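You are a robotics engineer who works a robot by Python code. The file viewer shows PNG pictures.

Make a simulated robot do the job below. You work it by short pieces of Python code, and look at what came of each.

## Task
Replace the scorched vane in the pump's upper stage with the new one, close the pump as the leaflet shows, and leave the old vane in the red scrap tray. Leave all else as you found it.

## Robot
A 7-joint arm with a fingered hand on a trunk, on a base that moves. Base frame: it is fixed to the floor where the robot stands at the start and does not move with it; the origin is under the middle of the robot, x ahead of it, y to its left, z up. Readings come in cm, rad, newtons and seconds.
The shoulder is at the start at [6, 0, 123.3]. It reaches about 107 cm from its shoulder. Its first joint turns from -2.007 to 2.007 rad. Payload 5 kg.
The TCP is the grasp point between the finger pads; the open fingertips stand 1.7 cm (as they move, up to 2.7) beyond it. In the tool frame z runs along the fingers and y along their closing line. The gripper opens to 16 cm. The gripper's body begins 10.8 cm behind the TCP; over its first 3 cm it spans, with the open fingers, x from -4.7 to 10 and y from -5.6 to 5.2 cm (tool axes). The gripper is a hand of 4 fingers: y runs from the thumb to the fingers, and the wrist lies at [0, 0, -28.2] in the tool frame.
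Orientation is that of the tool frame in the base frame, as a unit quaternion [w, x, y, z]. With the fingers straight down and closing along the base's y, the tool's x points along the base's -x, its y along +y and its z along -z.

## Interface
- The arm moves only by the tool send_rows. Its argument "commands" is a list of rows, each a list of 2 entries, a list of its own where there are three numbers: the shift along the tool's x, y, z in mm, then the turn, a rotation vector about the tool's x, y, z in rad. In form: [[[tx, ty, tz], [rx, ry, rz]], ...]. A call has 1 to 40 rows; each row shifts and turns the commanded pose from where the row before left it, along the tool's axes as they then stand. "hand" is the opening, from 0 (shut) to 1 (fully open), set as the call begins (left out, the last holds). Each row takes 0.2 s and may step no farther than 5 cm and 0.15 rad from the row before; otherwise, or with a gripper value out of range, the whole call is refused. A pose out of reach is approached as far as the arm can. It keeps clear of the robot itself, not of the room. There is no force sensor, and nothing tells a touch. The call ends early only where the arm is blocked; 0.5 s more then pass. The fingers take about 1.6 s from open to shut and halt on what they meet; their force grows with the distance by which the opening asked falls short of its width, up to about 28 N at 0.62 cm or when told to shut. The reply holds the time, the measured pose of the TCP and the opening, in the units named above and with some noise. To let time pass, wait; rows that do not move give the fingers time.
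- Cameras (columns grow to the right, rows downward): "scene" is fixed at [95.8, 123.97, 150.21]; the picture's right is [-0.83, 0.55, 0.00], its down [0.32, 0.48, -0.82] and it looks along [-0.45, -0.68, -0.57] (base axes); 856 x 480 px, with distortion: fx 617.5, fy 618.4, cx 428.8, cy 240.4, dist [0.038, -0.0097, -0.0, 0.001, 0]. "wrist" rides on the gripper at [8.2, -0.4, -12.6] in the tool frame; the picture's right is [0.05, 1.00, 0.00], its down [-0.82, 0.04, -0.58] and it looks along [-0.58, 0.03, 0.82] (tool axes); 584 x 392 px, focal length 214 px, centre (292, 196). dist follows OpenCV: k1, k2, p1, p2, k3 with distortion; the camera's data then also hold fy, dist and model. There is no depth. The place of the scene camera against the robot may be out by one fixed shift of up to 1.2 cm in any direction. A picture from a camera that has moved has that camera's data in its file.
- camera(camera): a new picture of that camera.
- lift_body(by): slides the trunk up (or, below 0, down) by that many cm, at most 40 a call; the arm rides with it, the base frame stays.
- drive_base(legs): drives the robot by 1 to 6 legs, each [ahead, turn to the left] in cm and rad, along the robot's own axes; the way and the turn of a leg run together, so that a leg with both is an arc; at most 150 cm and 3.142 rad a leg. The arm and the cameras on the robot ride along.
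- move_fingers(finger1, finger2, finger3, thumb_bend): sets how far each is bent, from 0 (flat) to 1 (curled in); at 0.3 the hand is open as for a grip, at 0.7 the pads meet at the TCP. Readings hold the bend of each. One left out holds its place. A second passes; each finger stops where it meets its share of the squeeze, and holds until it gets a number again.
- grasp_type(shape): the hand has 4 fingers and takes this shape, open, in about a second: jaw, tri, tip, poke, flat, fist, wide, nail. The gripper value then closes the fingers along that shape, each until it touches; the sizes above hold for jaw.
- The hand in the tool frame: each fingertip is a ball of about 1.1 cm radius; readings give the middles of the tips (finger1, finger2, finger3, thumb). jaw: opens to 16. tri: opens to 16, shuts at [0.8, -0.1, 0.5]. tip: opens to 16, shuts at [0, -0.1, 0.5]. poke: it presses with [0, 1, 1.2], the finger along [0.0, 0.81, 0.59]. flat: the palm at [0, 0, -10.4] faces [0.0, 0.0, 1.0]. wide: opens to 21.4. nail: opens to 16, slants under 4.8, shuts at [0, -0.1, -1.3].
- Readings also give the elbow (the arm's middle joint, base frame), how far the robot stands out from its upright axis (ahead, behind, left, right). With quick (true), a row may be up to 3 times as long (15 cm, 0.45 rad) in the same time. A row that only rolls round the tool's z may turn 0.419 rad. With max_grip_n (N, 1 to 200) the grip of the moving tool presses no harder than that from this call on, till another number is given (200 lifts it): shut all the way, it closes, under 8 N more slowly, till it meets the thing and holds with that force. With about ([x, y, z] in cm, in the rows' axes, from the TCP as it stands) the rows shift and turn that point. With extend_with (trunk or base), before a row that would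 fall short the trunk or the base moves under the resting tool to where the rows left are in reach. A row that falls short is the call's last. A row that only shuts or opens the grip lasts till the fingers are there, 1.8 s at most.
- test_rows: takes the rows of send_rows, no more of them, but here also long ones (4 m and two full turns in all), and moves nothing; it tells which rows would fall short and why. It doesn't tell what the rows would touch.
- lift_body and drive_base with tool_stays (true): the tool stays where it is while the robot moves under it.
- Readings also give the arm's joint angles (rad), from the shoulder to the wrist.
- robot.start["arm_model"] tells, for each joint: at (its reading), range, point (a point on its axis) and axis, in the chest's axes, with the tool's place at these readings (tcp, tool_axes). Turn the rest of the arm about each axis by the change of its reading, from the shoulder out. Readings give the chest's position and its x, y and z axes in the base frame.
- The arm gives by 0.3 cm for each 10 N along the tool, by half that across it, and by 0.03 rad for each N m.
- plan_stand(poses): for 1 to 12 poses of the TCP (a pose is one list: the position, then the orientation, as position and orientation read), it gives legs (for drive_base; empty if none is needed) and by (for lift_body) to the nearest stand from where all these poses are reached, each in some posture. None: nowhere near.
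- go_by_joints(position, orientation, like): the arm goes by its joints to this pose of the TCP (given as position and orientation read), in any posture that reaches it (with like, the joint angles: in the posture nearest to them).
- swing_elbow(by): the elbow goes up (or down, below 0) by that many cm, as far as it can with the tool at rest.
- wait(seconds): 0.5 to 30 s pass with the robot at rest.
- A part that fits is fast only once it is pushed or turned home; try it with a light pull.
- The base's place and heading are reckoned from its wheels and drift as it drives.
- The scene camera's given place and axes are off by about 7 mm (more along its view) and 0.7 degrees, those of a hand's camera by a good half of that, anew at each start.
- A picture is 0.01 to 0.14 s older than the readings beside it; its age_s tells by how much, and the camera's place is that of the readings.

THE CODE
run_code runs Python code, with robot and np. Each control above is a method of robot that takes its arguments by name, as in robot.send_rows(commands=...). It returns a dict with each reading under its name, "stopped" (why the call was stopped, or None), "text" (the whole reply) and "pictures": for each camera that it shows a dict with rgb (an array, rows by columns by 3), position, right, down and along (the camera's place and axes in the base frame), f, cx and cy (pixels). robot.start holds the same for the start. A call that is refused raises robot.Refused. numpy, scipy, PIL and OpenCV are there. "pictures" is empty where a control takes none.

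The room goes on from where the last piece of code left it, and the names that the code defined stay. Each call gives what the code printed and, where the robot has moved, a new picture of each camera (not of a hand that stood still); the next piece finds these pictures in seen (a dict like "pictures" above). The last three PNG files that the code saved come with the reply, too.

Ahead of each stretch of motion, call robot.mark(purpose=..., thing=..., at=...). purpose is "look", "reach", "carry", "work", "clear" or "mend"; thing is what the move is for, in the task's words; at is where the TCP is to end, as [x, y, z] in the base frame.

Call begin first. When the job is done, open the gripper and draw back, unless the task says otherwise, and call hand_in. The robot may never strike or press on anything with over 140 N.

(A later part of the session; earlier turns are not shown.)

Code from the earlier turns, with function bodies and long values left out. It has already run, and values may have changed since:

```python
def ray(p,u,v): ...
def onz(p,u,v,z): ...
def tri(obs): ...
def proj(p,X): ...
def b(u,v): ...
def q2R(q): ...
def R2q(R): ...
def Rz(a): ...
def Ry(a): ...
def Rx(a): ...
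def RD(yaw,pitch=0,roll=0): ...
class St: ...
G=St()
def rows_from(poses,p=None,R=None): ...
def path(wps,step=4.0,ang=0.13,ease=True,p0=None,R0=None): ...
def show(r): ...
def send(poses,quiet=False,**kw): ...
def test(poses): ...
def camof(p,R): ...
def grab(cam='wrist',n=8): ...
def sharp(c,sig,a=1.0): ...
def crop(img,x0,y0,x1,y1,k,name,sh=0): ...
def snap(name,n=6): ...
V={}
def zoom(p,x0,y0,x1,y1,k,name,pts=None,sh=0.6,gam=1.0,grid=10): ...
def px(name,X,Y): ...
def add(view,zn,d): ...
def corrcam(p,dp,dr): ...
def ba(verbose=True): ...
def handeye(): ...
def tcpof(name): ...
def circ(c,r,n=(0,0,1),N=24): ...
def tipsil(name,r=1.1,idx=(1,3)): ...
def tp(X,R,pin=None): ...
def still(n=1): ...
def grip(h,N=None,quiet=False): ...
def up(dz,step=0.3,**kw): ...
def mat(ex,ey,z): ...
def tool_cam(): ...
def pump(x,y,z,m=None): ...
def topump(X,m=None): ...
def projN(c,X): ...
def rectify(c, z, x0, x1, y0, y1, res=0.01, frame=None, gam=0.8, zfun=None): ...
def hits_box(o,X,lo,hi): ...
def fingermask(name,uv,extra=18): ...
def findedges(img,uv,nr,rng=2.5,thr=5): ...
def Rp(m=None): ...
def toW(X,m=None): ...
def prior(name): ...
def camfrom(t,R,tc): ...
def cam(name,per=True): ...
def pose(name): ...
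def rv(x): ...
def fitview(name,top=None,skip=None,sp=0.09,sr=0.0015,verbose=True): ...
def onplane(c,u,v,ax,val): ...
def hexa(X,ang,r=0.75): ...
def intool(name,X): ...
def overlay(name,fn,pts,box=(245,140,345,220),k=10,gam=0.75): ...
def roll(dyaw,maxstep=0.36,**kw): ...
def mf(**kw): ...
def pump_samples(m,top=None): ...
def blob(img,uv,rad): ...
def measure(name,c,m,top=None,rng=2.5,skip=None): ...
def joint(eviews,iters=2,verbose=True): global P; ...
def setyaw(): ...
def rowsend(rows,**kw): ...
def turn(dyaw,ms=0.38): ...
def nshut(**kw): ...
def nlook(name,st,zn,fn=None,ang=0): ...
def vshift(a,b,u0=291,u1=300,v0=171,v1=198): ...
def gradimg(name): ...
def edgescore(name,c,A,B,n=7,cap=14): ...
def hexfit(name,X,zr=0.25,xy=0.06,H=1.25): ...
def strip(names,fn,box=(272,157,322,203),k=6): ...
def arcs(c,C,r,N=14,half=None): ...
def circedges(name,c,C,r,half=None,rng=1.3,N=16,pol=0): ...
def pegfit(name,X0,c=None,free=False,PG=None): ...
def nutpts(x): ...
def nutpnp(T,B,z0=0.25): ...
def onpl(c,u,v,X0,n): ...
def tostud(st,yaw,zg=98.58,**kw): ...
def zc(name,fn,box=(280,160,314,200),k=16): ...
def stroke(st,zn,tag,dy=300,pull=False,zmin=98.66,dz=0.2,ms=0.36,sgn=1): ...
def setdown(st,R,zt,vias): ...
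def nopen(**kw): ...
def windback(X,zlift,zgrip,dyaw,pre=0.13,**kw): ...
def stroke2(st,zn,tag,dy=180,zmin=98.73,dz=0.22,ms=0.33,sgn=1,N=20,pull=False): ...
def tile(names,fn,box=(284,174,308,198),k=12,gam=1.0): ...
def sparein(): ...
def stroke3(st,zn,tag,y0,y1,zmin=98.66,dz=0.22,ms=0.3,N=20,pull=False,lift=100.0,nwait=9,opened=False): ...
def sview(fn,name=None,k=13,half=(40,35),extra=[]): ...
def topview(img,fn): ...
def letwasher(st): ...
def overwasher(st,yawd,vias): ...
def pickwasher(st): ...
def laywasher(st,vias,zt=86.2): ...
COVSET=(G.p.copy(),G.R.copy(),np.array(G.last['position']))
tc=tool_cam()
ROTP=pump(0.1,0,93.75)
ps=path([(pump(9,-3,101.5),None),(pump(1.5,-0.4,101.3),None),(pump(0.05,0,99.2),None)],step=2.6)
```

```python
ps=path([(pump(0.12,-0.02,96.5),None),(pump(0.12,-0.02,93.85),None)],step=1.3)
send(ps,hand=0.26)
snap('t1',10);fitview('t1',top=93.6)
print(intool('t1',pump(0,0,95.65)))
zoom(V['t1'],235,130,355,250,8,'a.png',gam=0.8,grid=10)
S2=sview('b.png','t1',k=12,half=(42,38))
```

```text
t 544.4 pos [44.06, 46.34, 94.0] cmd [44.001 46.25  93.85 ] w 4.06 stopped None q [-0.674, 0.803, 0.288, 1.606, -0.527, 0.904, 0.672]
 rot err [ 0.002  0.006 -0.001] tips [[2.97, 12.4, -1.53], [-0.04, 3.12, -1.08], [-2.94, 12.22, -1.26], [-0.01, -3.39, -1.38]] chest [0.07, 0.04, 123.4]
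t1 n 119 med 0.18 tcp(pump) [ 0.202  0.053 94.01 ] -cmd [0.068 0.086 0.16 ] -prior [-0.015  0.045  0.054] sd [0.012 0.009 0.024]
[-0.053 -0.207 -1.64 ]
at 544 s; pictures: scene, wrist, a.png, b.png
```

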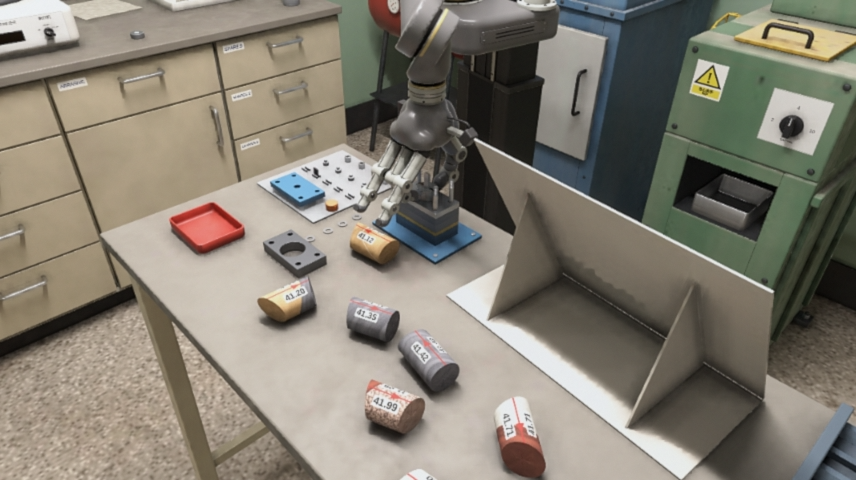

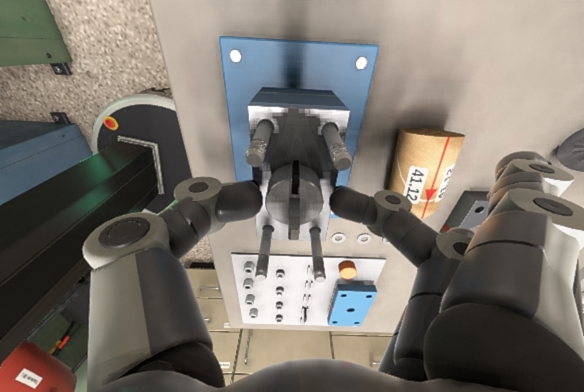

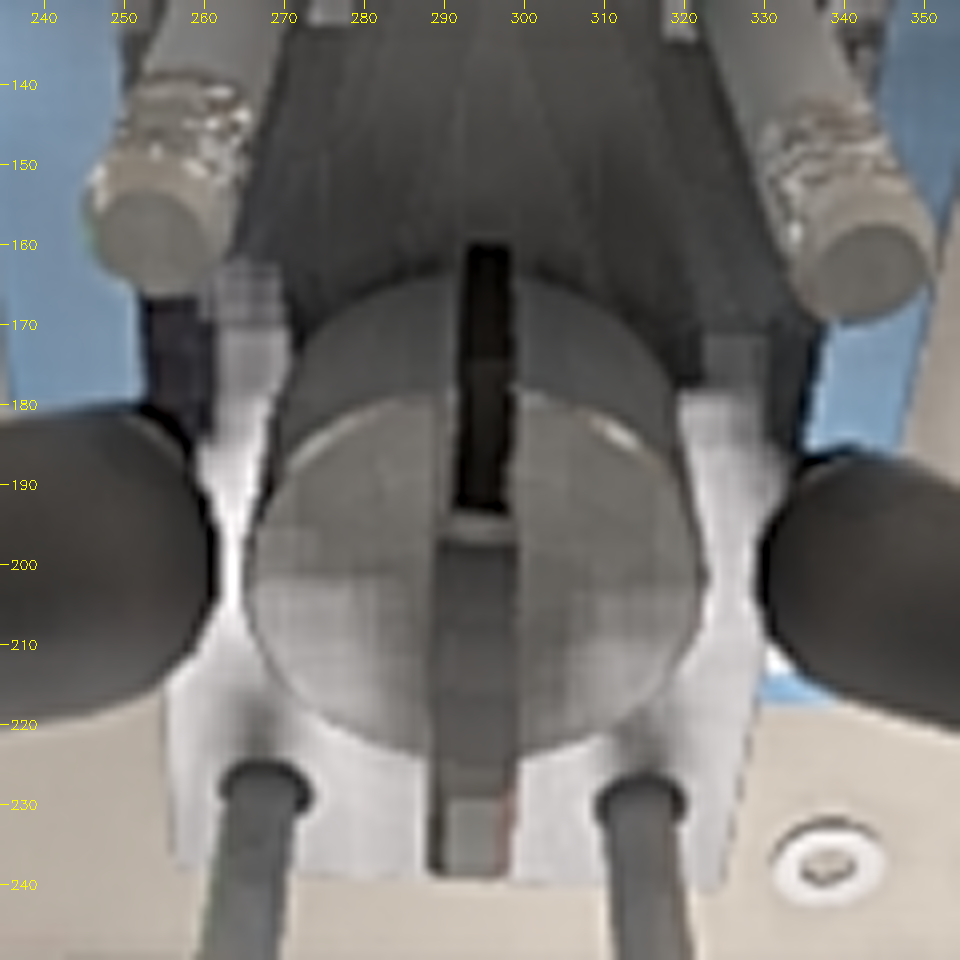

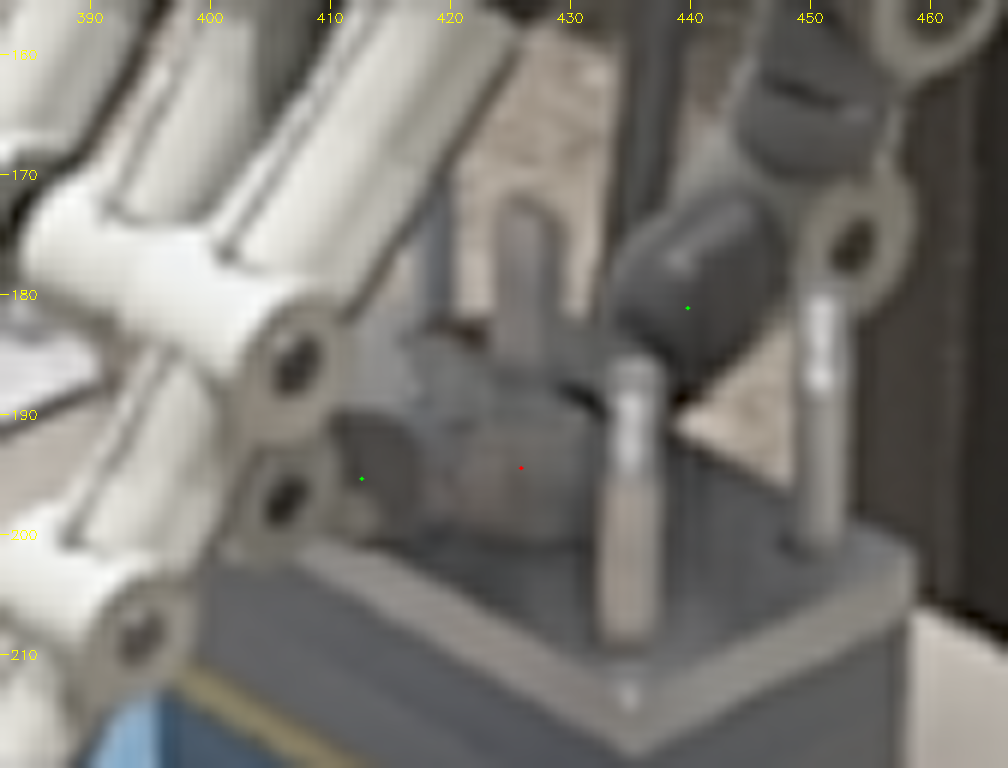

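```python
d=pump(-0.11,-0.04,-0.22)-pump(0,0,0)
send([(G.p+d,G.R)],quiet=True)
send(still(7),hand=0,max_grip_n=14)
snap('t2',12);fitview('t2',top=93.6)
ROTGRIP=(G.p.copy(),G.R.copy(),np.array(G.last['position']))
print(intool('t2',pump(0,0,95.65)))
zoom(V['t2'],250,145,340,245,10,'a.png',gam=0.6,grid=10)
```

```text
t 547.0 pos [43.8, 46.26, 93.8] cmd [43.9   46.191 93.63 ] w 3.19 stopped None q [-0.675, 0.803, 0.286, 1.613, -0.525, 0.894, 0.679]
 rot err [0.002 0.006 0.002] tips [[3.01, 9.74, 0.42], [0.03, 2.65, -1.23], [-2.98, 9.56, 0.4], [-0.06, -2.9, -1.42]] chest [0.08, 0.04, 123.4]
t2 n 117 med 0.16 tcp(pump) [ 0.003 -0.03  93.699] -cmd [-0.012  0.028  0.069] -prior [ 0.034  0.016 -0.05 ] sd [0.013 0.008 0.021]
[ 0.034 -0.009 -1.951]
at 547 s; pictures: scene, wrist, a.png
```

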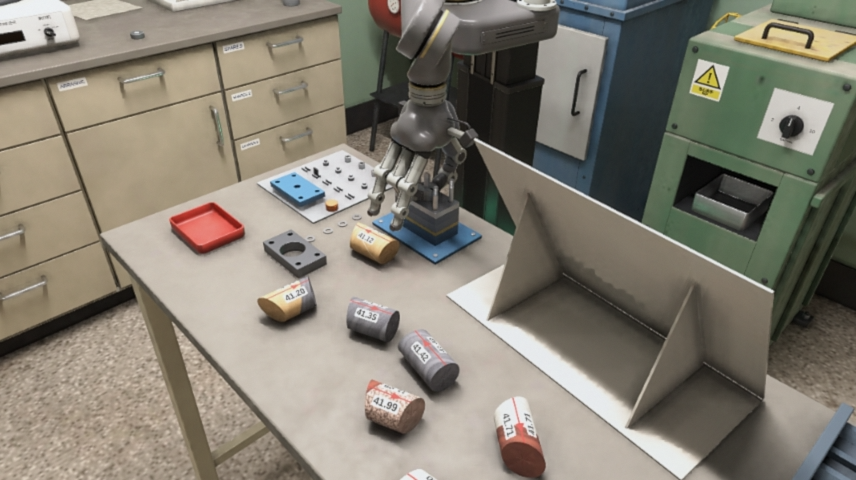

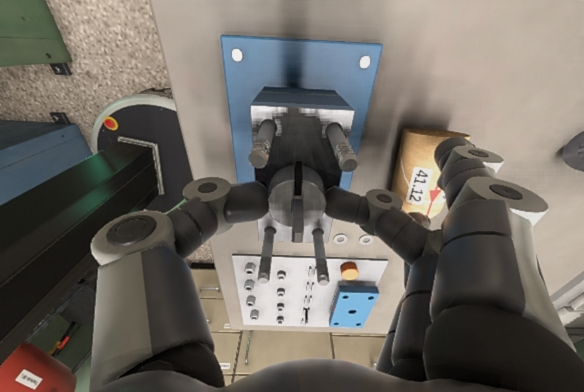

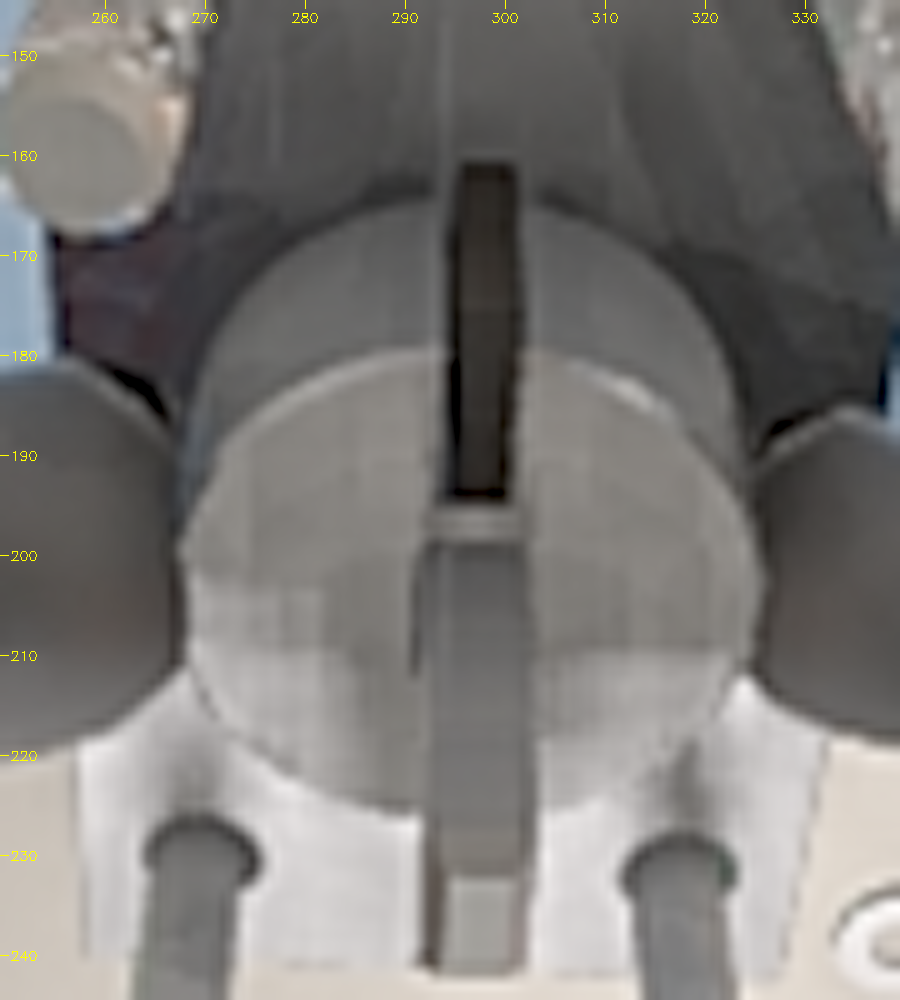

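```python
robot.mark(purpose='carry',thing='upper rotor (to free the scorched vane)',at=[float(x) for x in pump(10.5,-26.1,88.6)])
p0=G.p.copy()
send([(p0+[0,0,dz],G.R) for dz in (0.1,0.25,0.45,0.7,0.95,1.2)])
snap('t3',12);fitview('t3',top=93.6)
zoom(V['t3'],250,135,340,245,9,'a.png',gam=0.6,grid=10)
S2=sview('b.png','t3',k=14,half=(36,34))
```

```text
t 548.7 pos [43.88, 46.29, 94.9] cmd [43.9   46.191 94.83 ] w 3.18 stopped None q [-0.672, 0.784, 0.291, 1.611, -0.525, 0.916, 0.665]
 rot err [0.001 0.007 0.002] tips [[3.04, 9.7, 0.41], [0.03, 2.65, -1.23], [-2.98, 9.56, 0.4], [-0.06, -2.9, -1.42]] chest [0.08, 0.04, 123.4]
t3 n 123 med 0.15 tcp(pump) [ 0.076  0.001 94.927] -cmd [0.054 0.072 0.097] -prior [0.033 0.018 0.018] sd [0.013 0.01  0.023]
at 549 s; pictures: scene, wrist, a.png, b.png
```

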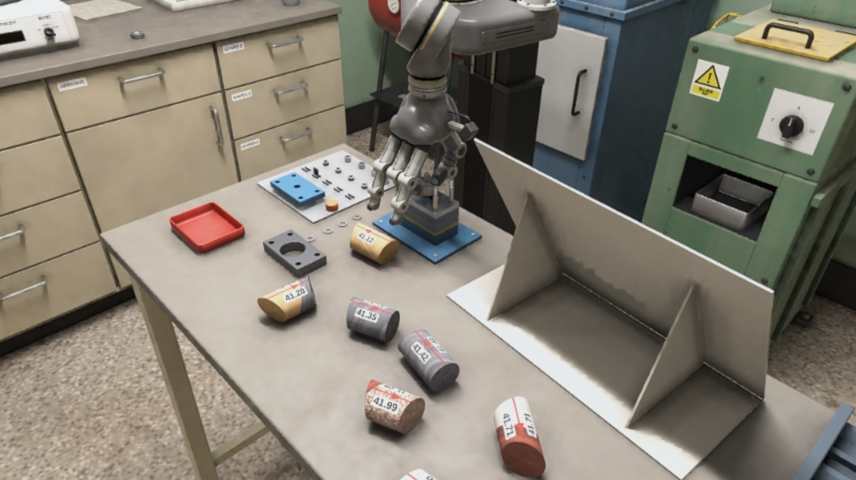

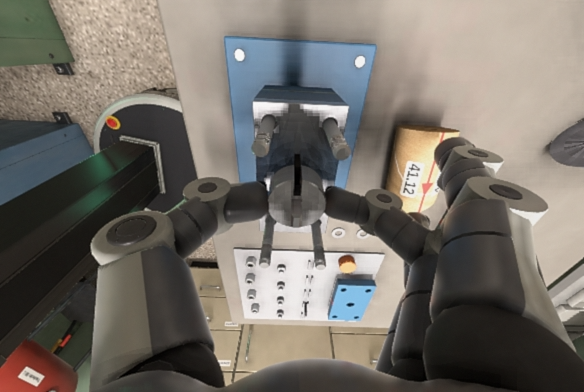

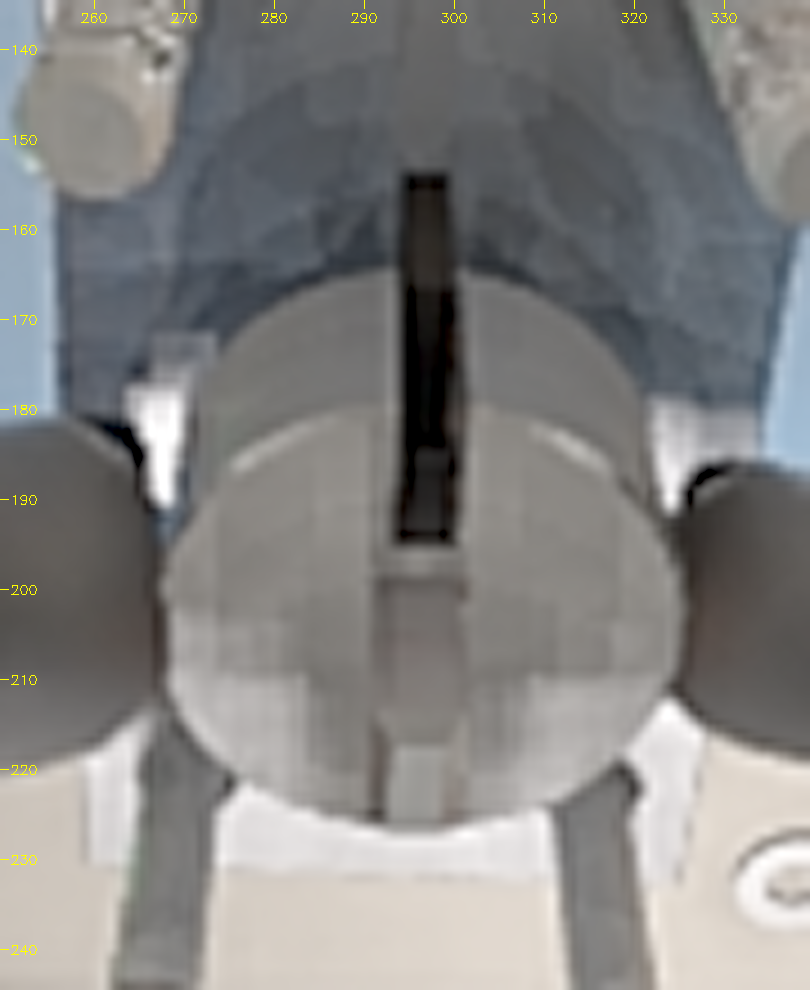

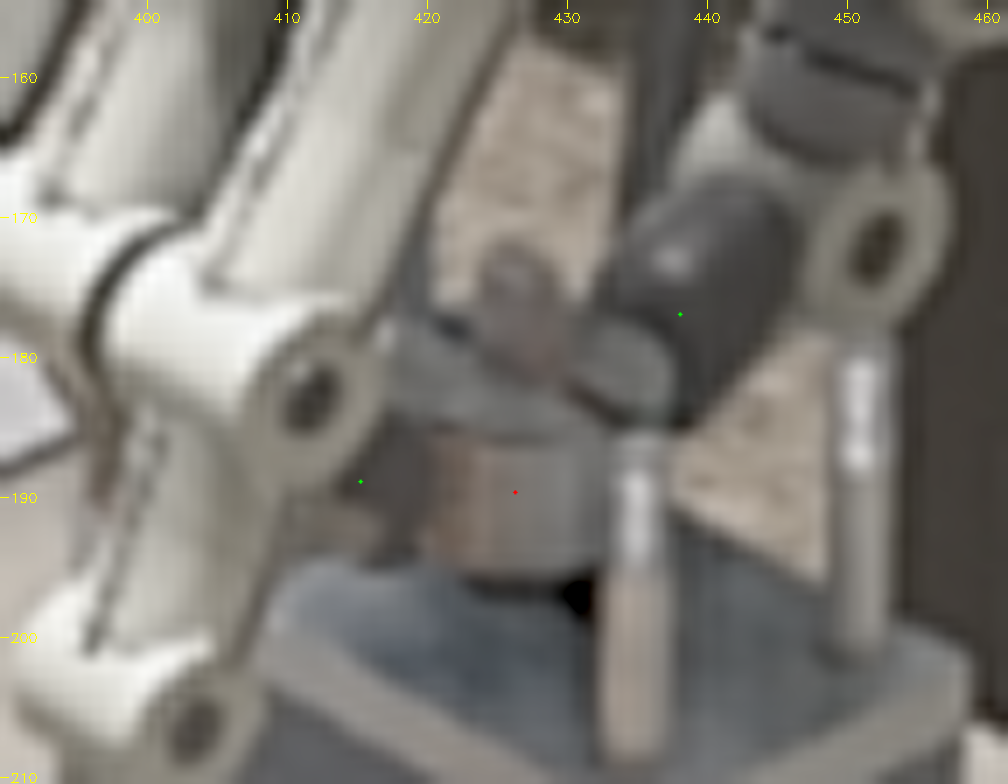

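```python
p0=ROTGRIP[0]
send([(p0+[0,0,dz],G.R) for dz in (1.4,1.6,1.8,2.0,2.2,2.4,2.7)])
snap('t4',12);fitview('t4',top=93.6)
zoom(V['t4'],250,125,340,245,9,'a.png',gam=0.6,grid=10)
S2=sview('b.png','t4',k=14,half=(36,40))
```

```text
t 550.5 pos [43.91, 46.13, 96.38] cmd [43.9   46.191 96.33 ] w 3.16 stopped None q [-0.668, 0.757, 0.295, 1.611, -0.524, 0.946, 0.649]
 rot err [ 0.002  0.006 -0.001] tips [[3.04, 9.7, 0.41], [0.03, 2.65, -1.23], [-2.98, 9.56, 0.4], [-0.06, -2.9, -1.42]] chest [0.07, 0.04, 123.4]
t4 n 123 med 0.12 tcp(pump) [ 0.067 -0.028 96.449] -cmd [0.051 0.041 0.119] -prior [0.02  0.051 0.04 ] sd [0.016 0.015 0.032]
at 551 s; pictures: scene, wrist, a.png, b.png
```

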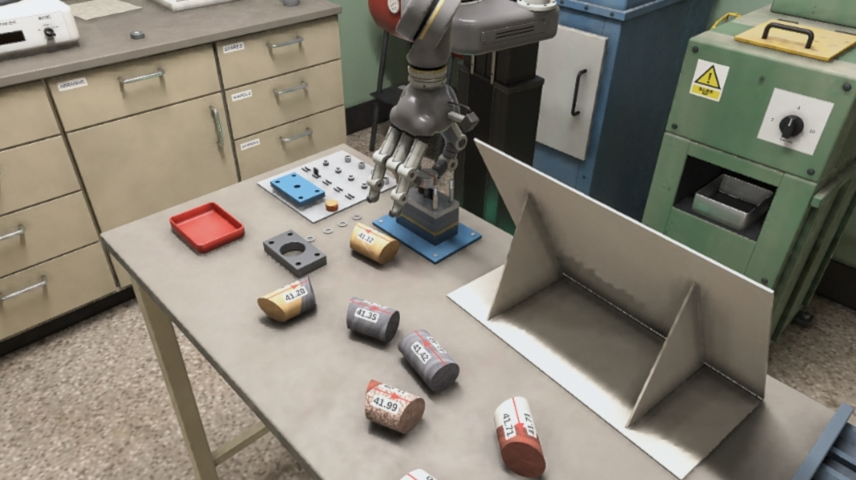

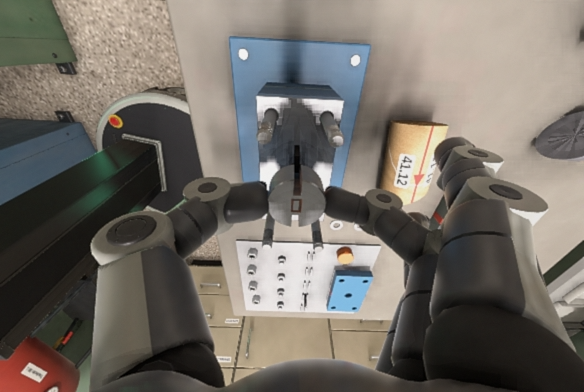

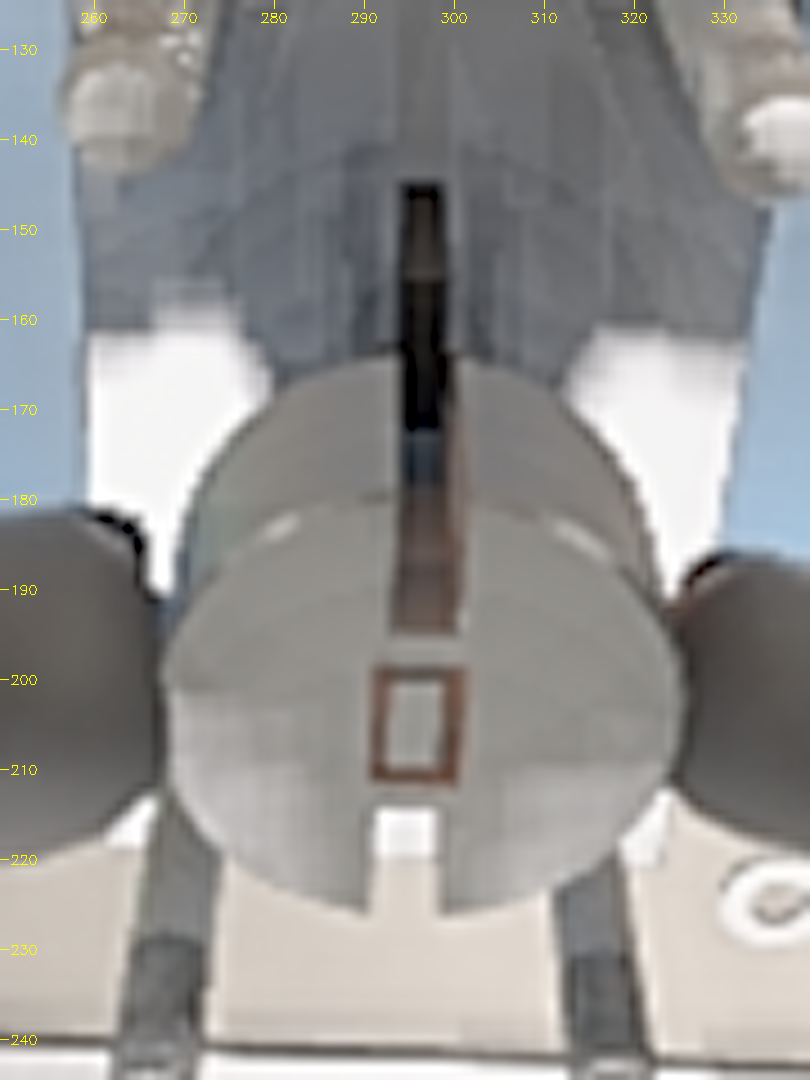

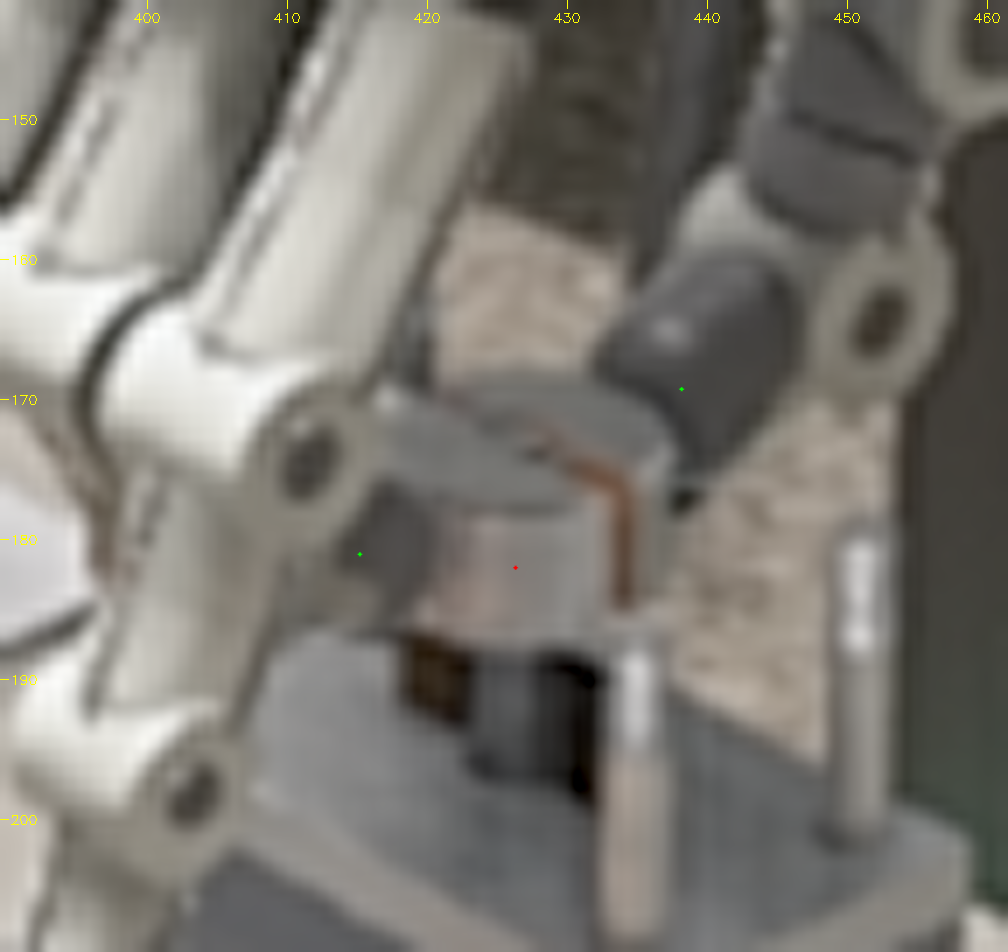

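```python
p0=ROTGRIP[0]
send([(p0+[0,0,dz],G.R) for dz in (3.1,3.6,4.1,4.6,5.0,5.3)],quiet=True)
snap('t5',12);fitview('t5',top=93.6)
zoom(V['t5'],250,115,340,235,9,'a.png',gam=0.6,grid=10)
RTP=np.r_[COVSET[0][:2],88.6]
ps=path([(pump(0.6,-2.0,100.2),None),(pump(3.5,-12,99.8),None),(pump(9.3,-23.5,94),None),(RTP+[0,0,1.5],None)],step=3.6)
send(ps)
snap('t6',8)
zoom(V['t6'],230,100,360,260,6,'b.png',gam=0.7,grid=10)
S5=grab('scene',30)
cs=cam('S');u,v=proj(cs,pump(0,0,95)).astype(int)
zoom(S5,u-36,v-24,u+36,v+26,15,'c.png',gam=0.7)
```

```text
t5 n 129 med 0.13 tcp(pump) [-0.059  0.053 99.119] -cmd [-0.088  0.099  0.189] -prior [-0.012 -0.017  0.021] sd [0.015 0.033 0.032]
t 554.6 pos [58.91, 22.34, 90.08] cmd [58.79  22.392 90.1  ] w 3.16 stopped None q [-0.215, 0.822, 0.25, 1.691, -0.496, 0.775, 0.241]
 rot err [ 0.002 -0.001 -0.001] tips [[3.04, 9.7, 0.41], [0.03, 2.65, -1.23], [-2.98, 9.56, 0.4], [-0.06, -2.9, -1.42]] chest [0.06, 0.02, 123.37]
at 555 s; pictures: scene, wrist, a.png, b.png, c.png
```

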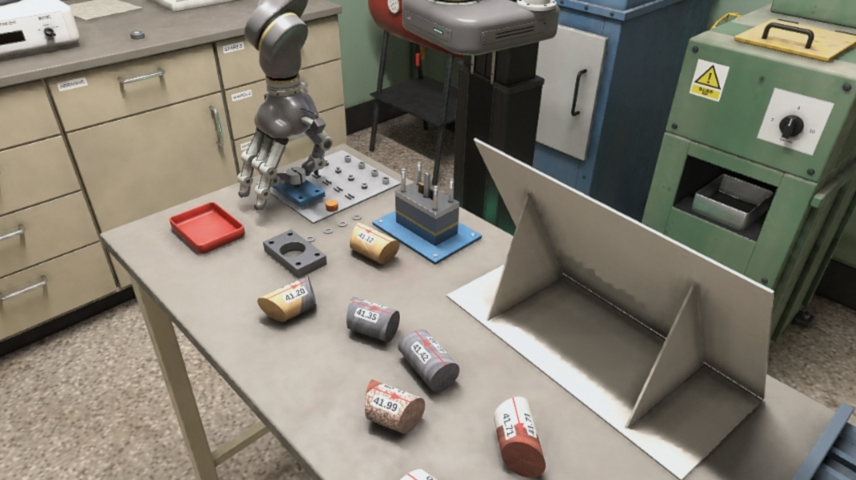

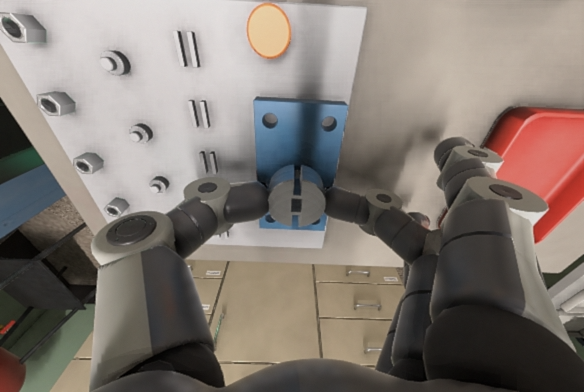

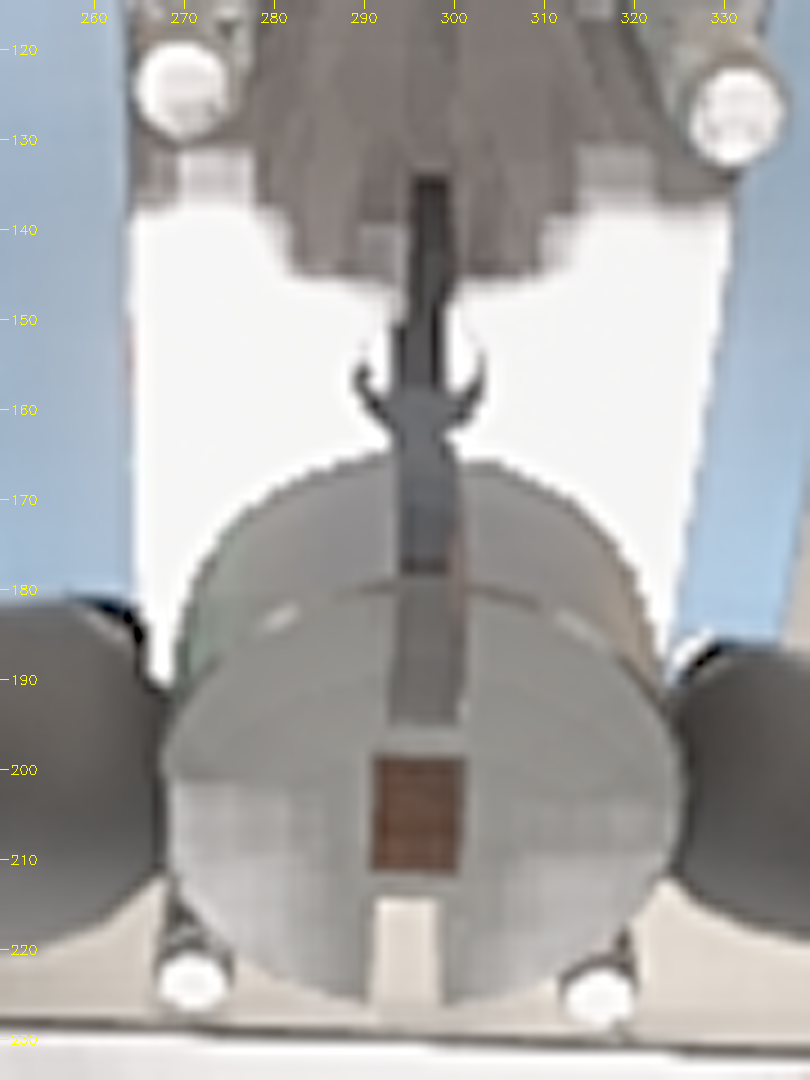

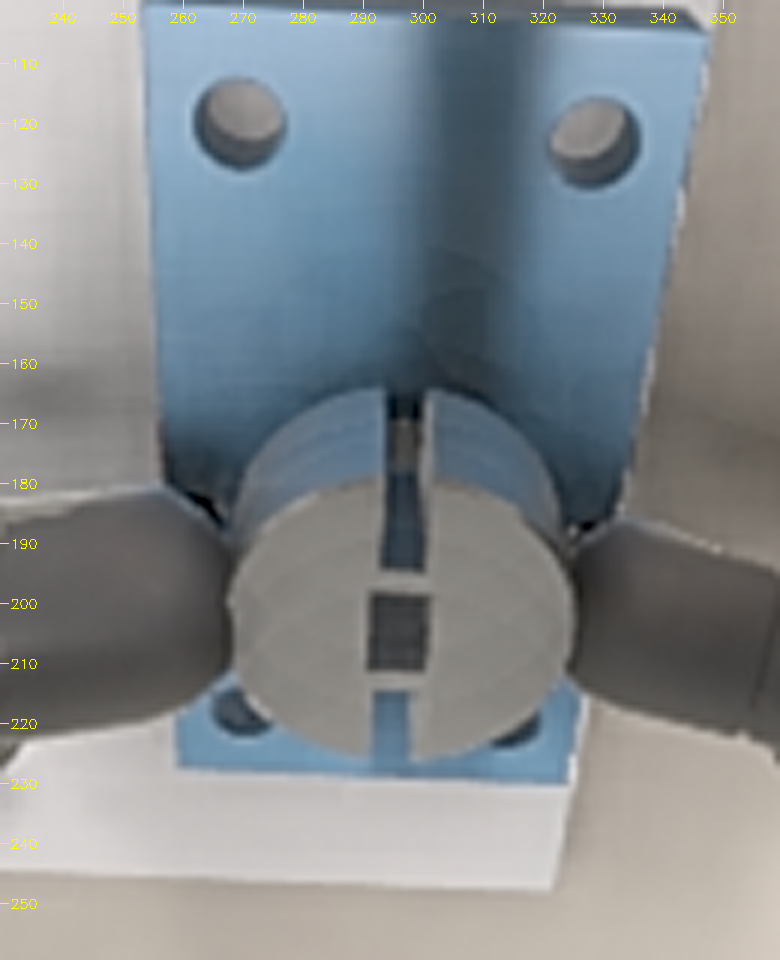

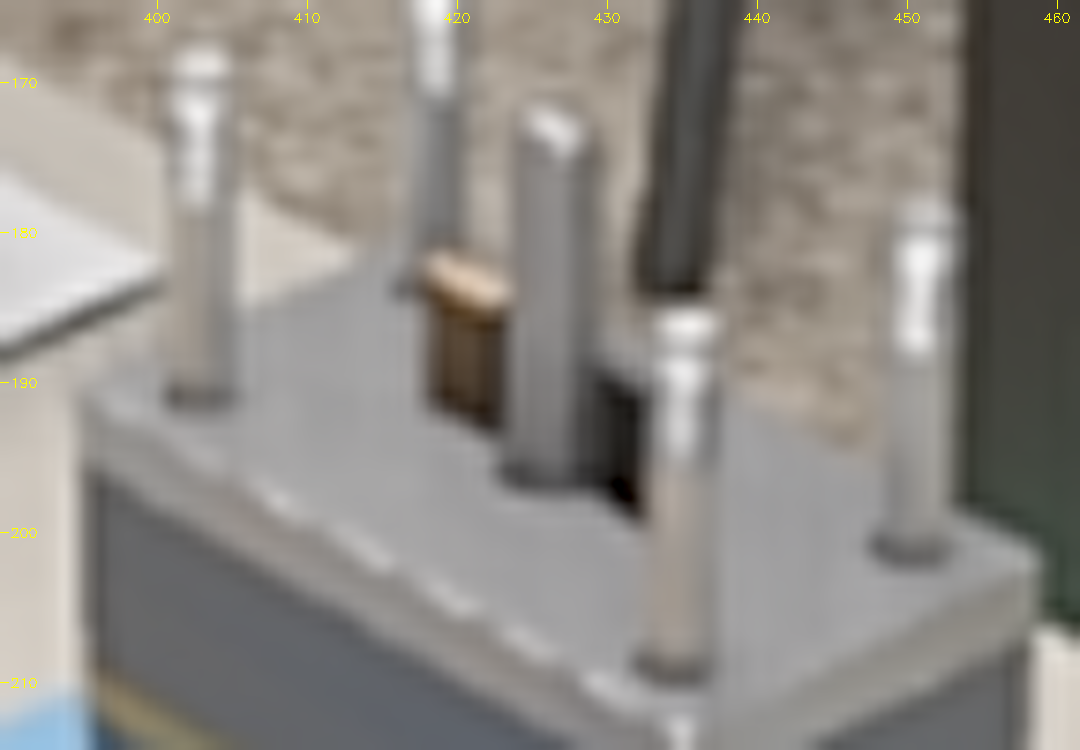

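```python
p0=G.p.copy()
send([(np.r_[p0[:2],z],G.R) for z in (89.5,89.05,88.8,88.62,88.52)])
snap('t7',10)
zoom(V['t7'],250,145,340,245,10,'a.png',gam=0.6,grid=10)
print(np.abs(V['t7']['rgbf'][100:150,250:345]-V['c5']['rgbf'][100:150,250:345]).mean())
zoom(V['t7'],230,90,360,260,6,'b.png',gam=0.7,grid=10)
zoom(V['c6'],230,90,360,260,6,'c.png',gam=0.7,grid=10)
```

```text
t 555.7 pos [58.87, 22.57, 88.58] cmd [58.79  22.392 88.52 ] w 3.16 stopped None q [-0.222, 0.85, 0.239, 1.684, -0.496, 0.749, 0.257]
 rot err [-0.001 -0.002 -0.001] tips [[3.04, 9.7, 0.41], [0.03, 2.65, -1.23], [-2.98, 9.56, 0.4], [-0.06, -2.9, -1.42]] chest [0.05, 0.02, 123.38]
18.154715
at 556 s; pictures: scene, wrist, a.png, b.png, c.png
```

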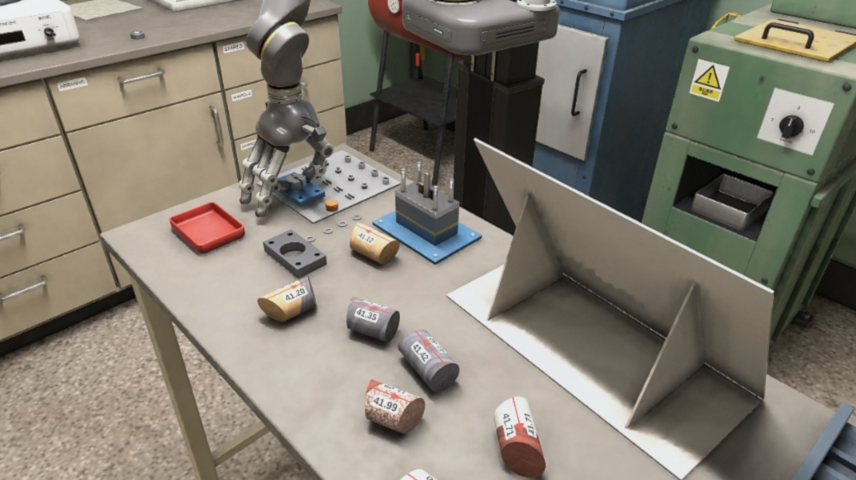

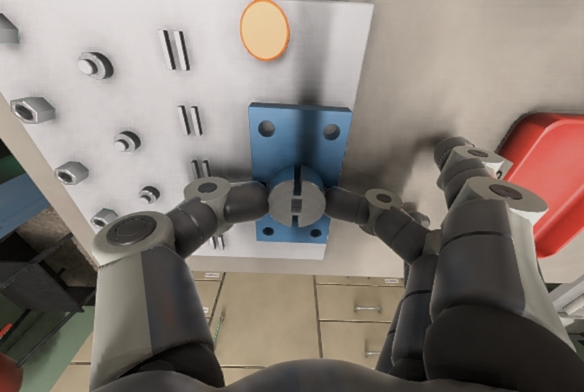

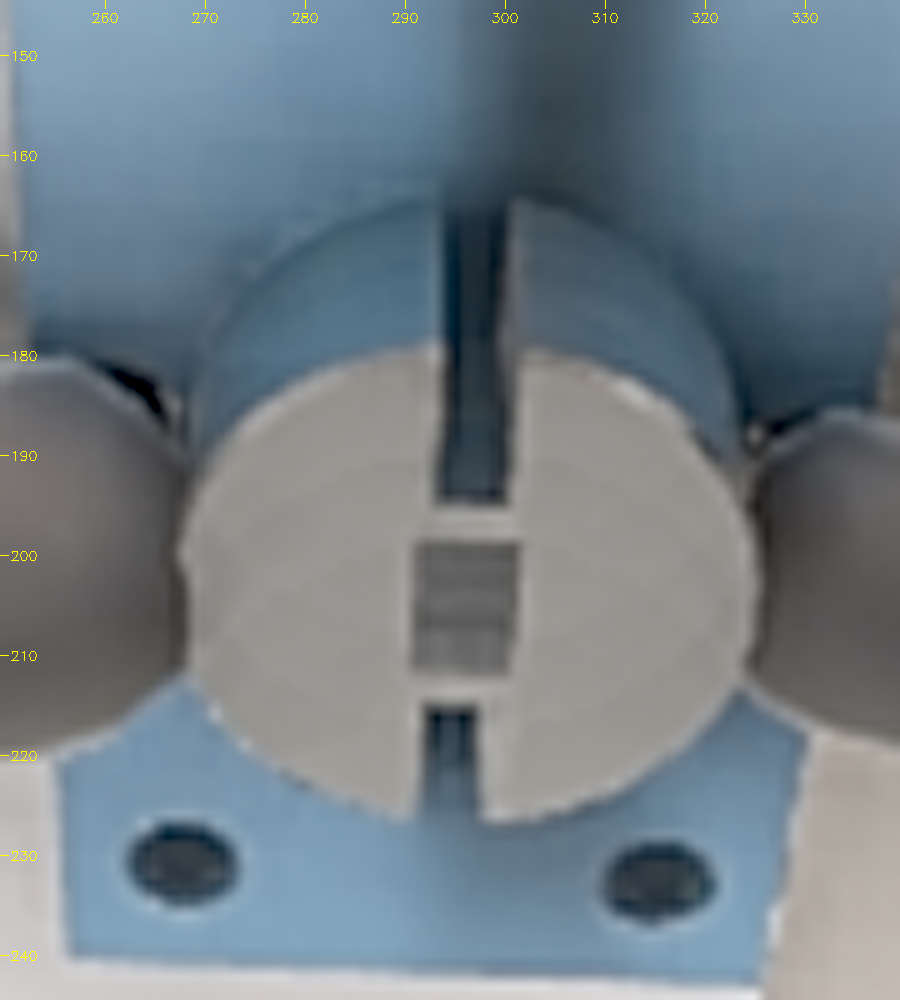

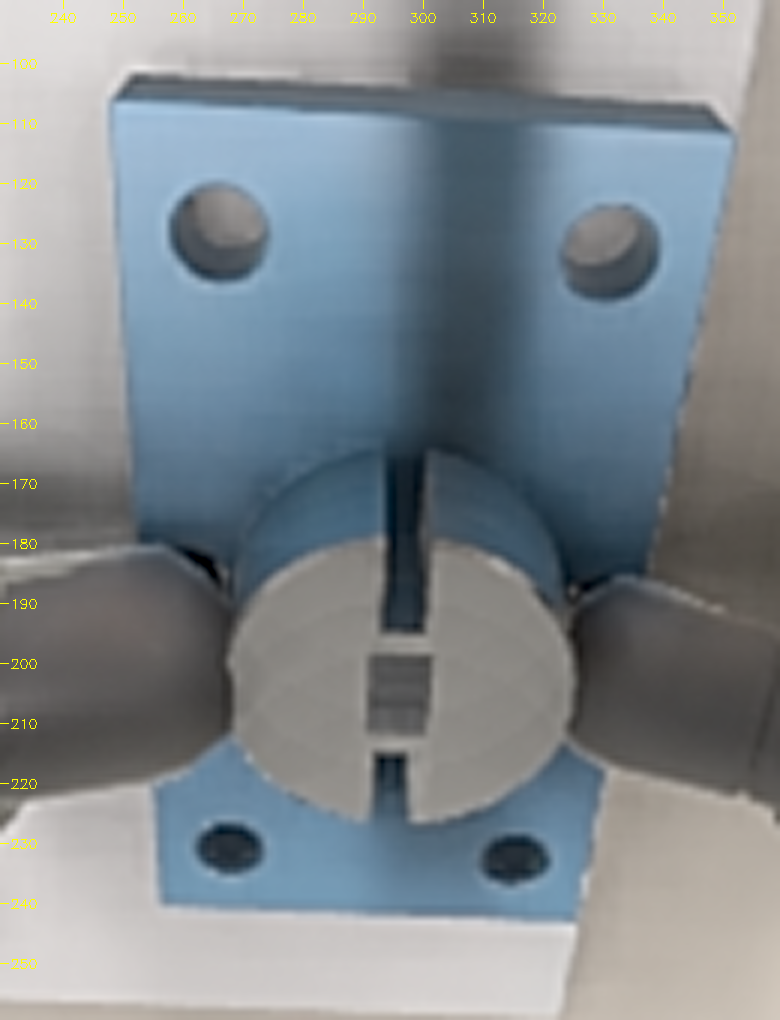

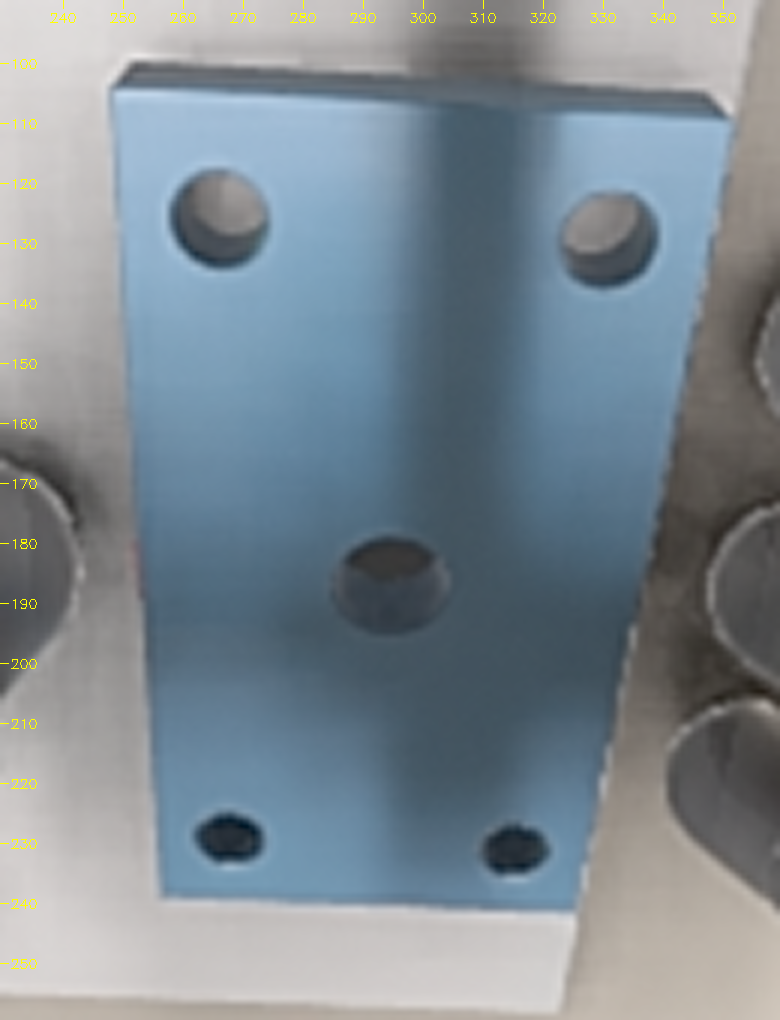

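```python
ROTSET=(G.p.copy(),G.R.copy(),np.array(G.last['position']))
robot.mark(purpose='clear',thing='upper rotor',at=[float(x) for x in G.p+[0,0,3]])
send(still(2),hand=0.265,quiet=True)
snap('t8',10)
zoom(V['t8'],250,145,340,245,10,'a.png',gam=0.6,grid=10)
p0=G.p.copy()
send([(p0+[0,0,dz],G.R) for dz in (0.6,1.6,3.0)],quiet=True)
OVP=pump(0.1,-1.5,94.0)
robot.mark(purpose='reach',thing='scorched vane',at=[float(x) for x in OVP])
ps=path([(pump(9.3,-24,94.5),None),(pump(3.5,-14.5,99.4),None),(pump(0.15,-6.0,99.6),None)],step=3.8)
send(ps,hand=0.11)
snap('v0',14);fitview('v0',top=93.6)
zoom(V['v0'],255,25,345,125,10,'b.png',gam=0.8,grid=10)
```

```text
t 560.5 pos [44.98, 40.41, 99.86] cmd [45.079 40.367 99.6  ] w 1.69 stopped None q [-0.559, 0.635, 0.319, 1.735, -0.515, 0.949, 0.574]
 rot err [-0.001 -0.004  0.002] tips [[3.0, 12.43, -1.5], [-0.07, 1.99, -1.13], [-3.02, 12.29, -1.37], [0.01, -2.16, -1.35]] chest [0.07, 0.03, 123.38]
v0 n 95 med 0.14 tcp(pump) [ 0.159 -5.91  99.846] -cmd [-0.007  0.091  0.246] -prior [-0.032  0.032  0.075] sd [0.017 0.025 0.032]
at 560 s; pictures: scene, wrist, a.png, b.png
```

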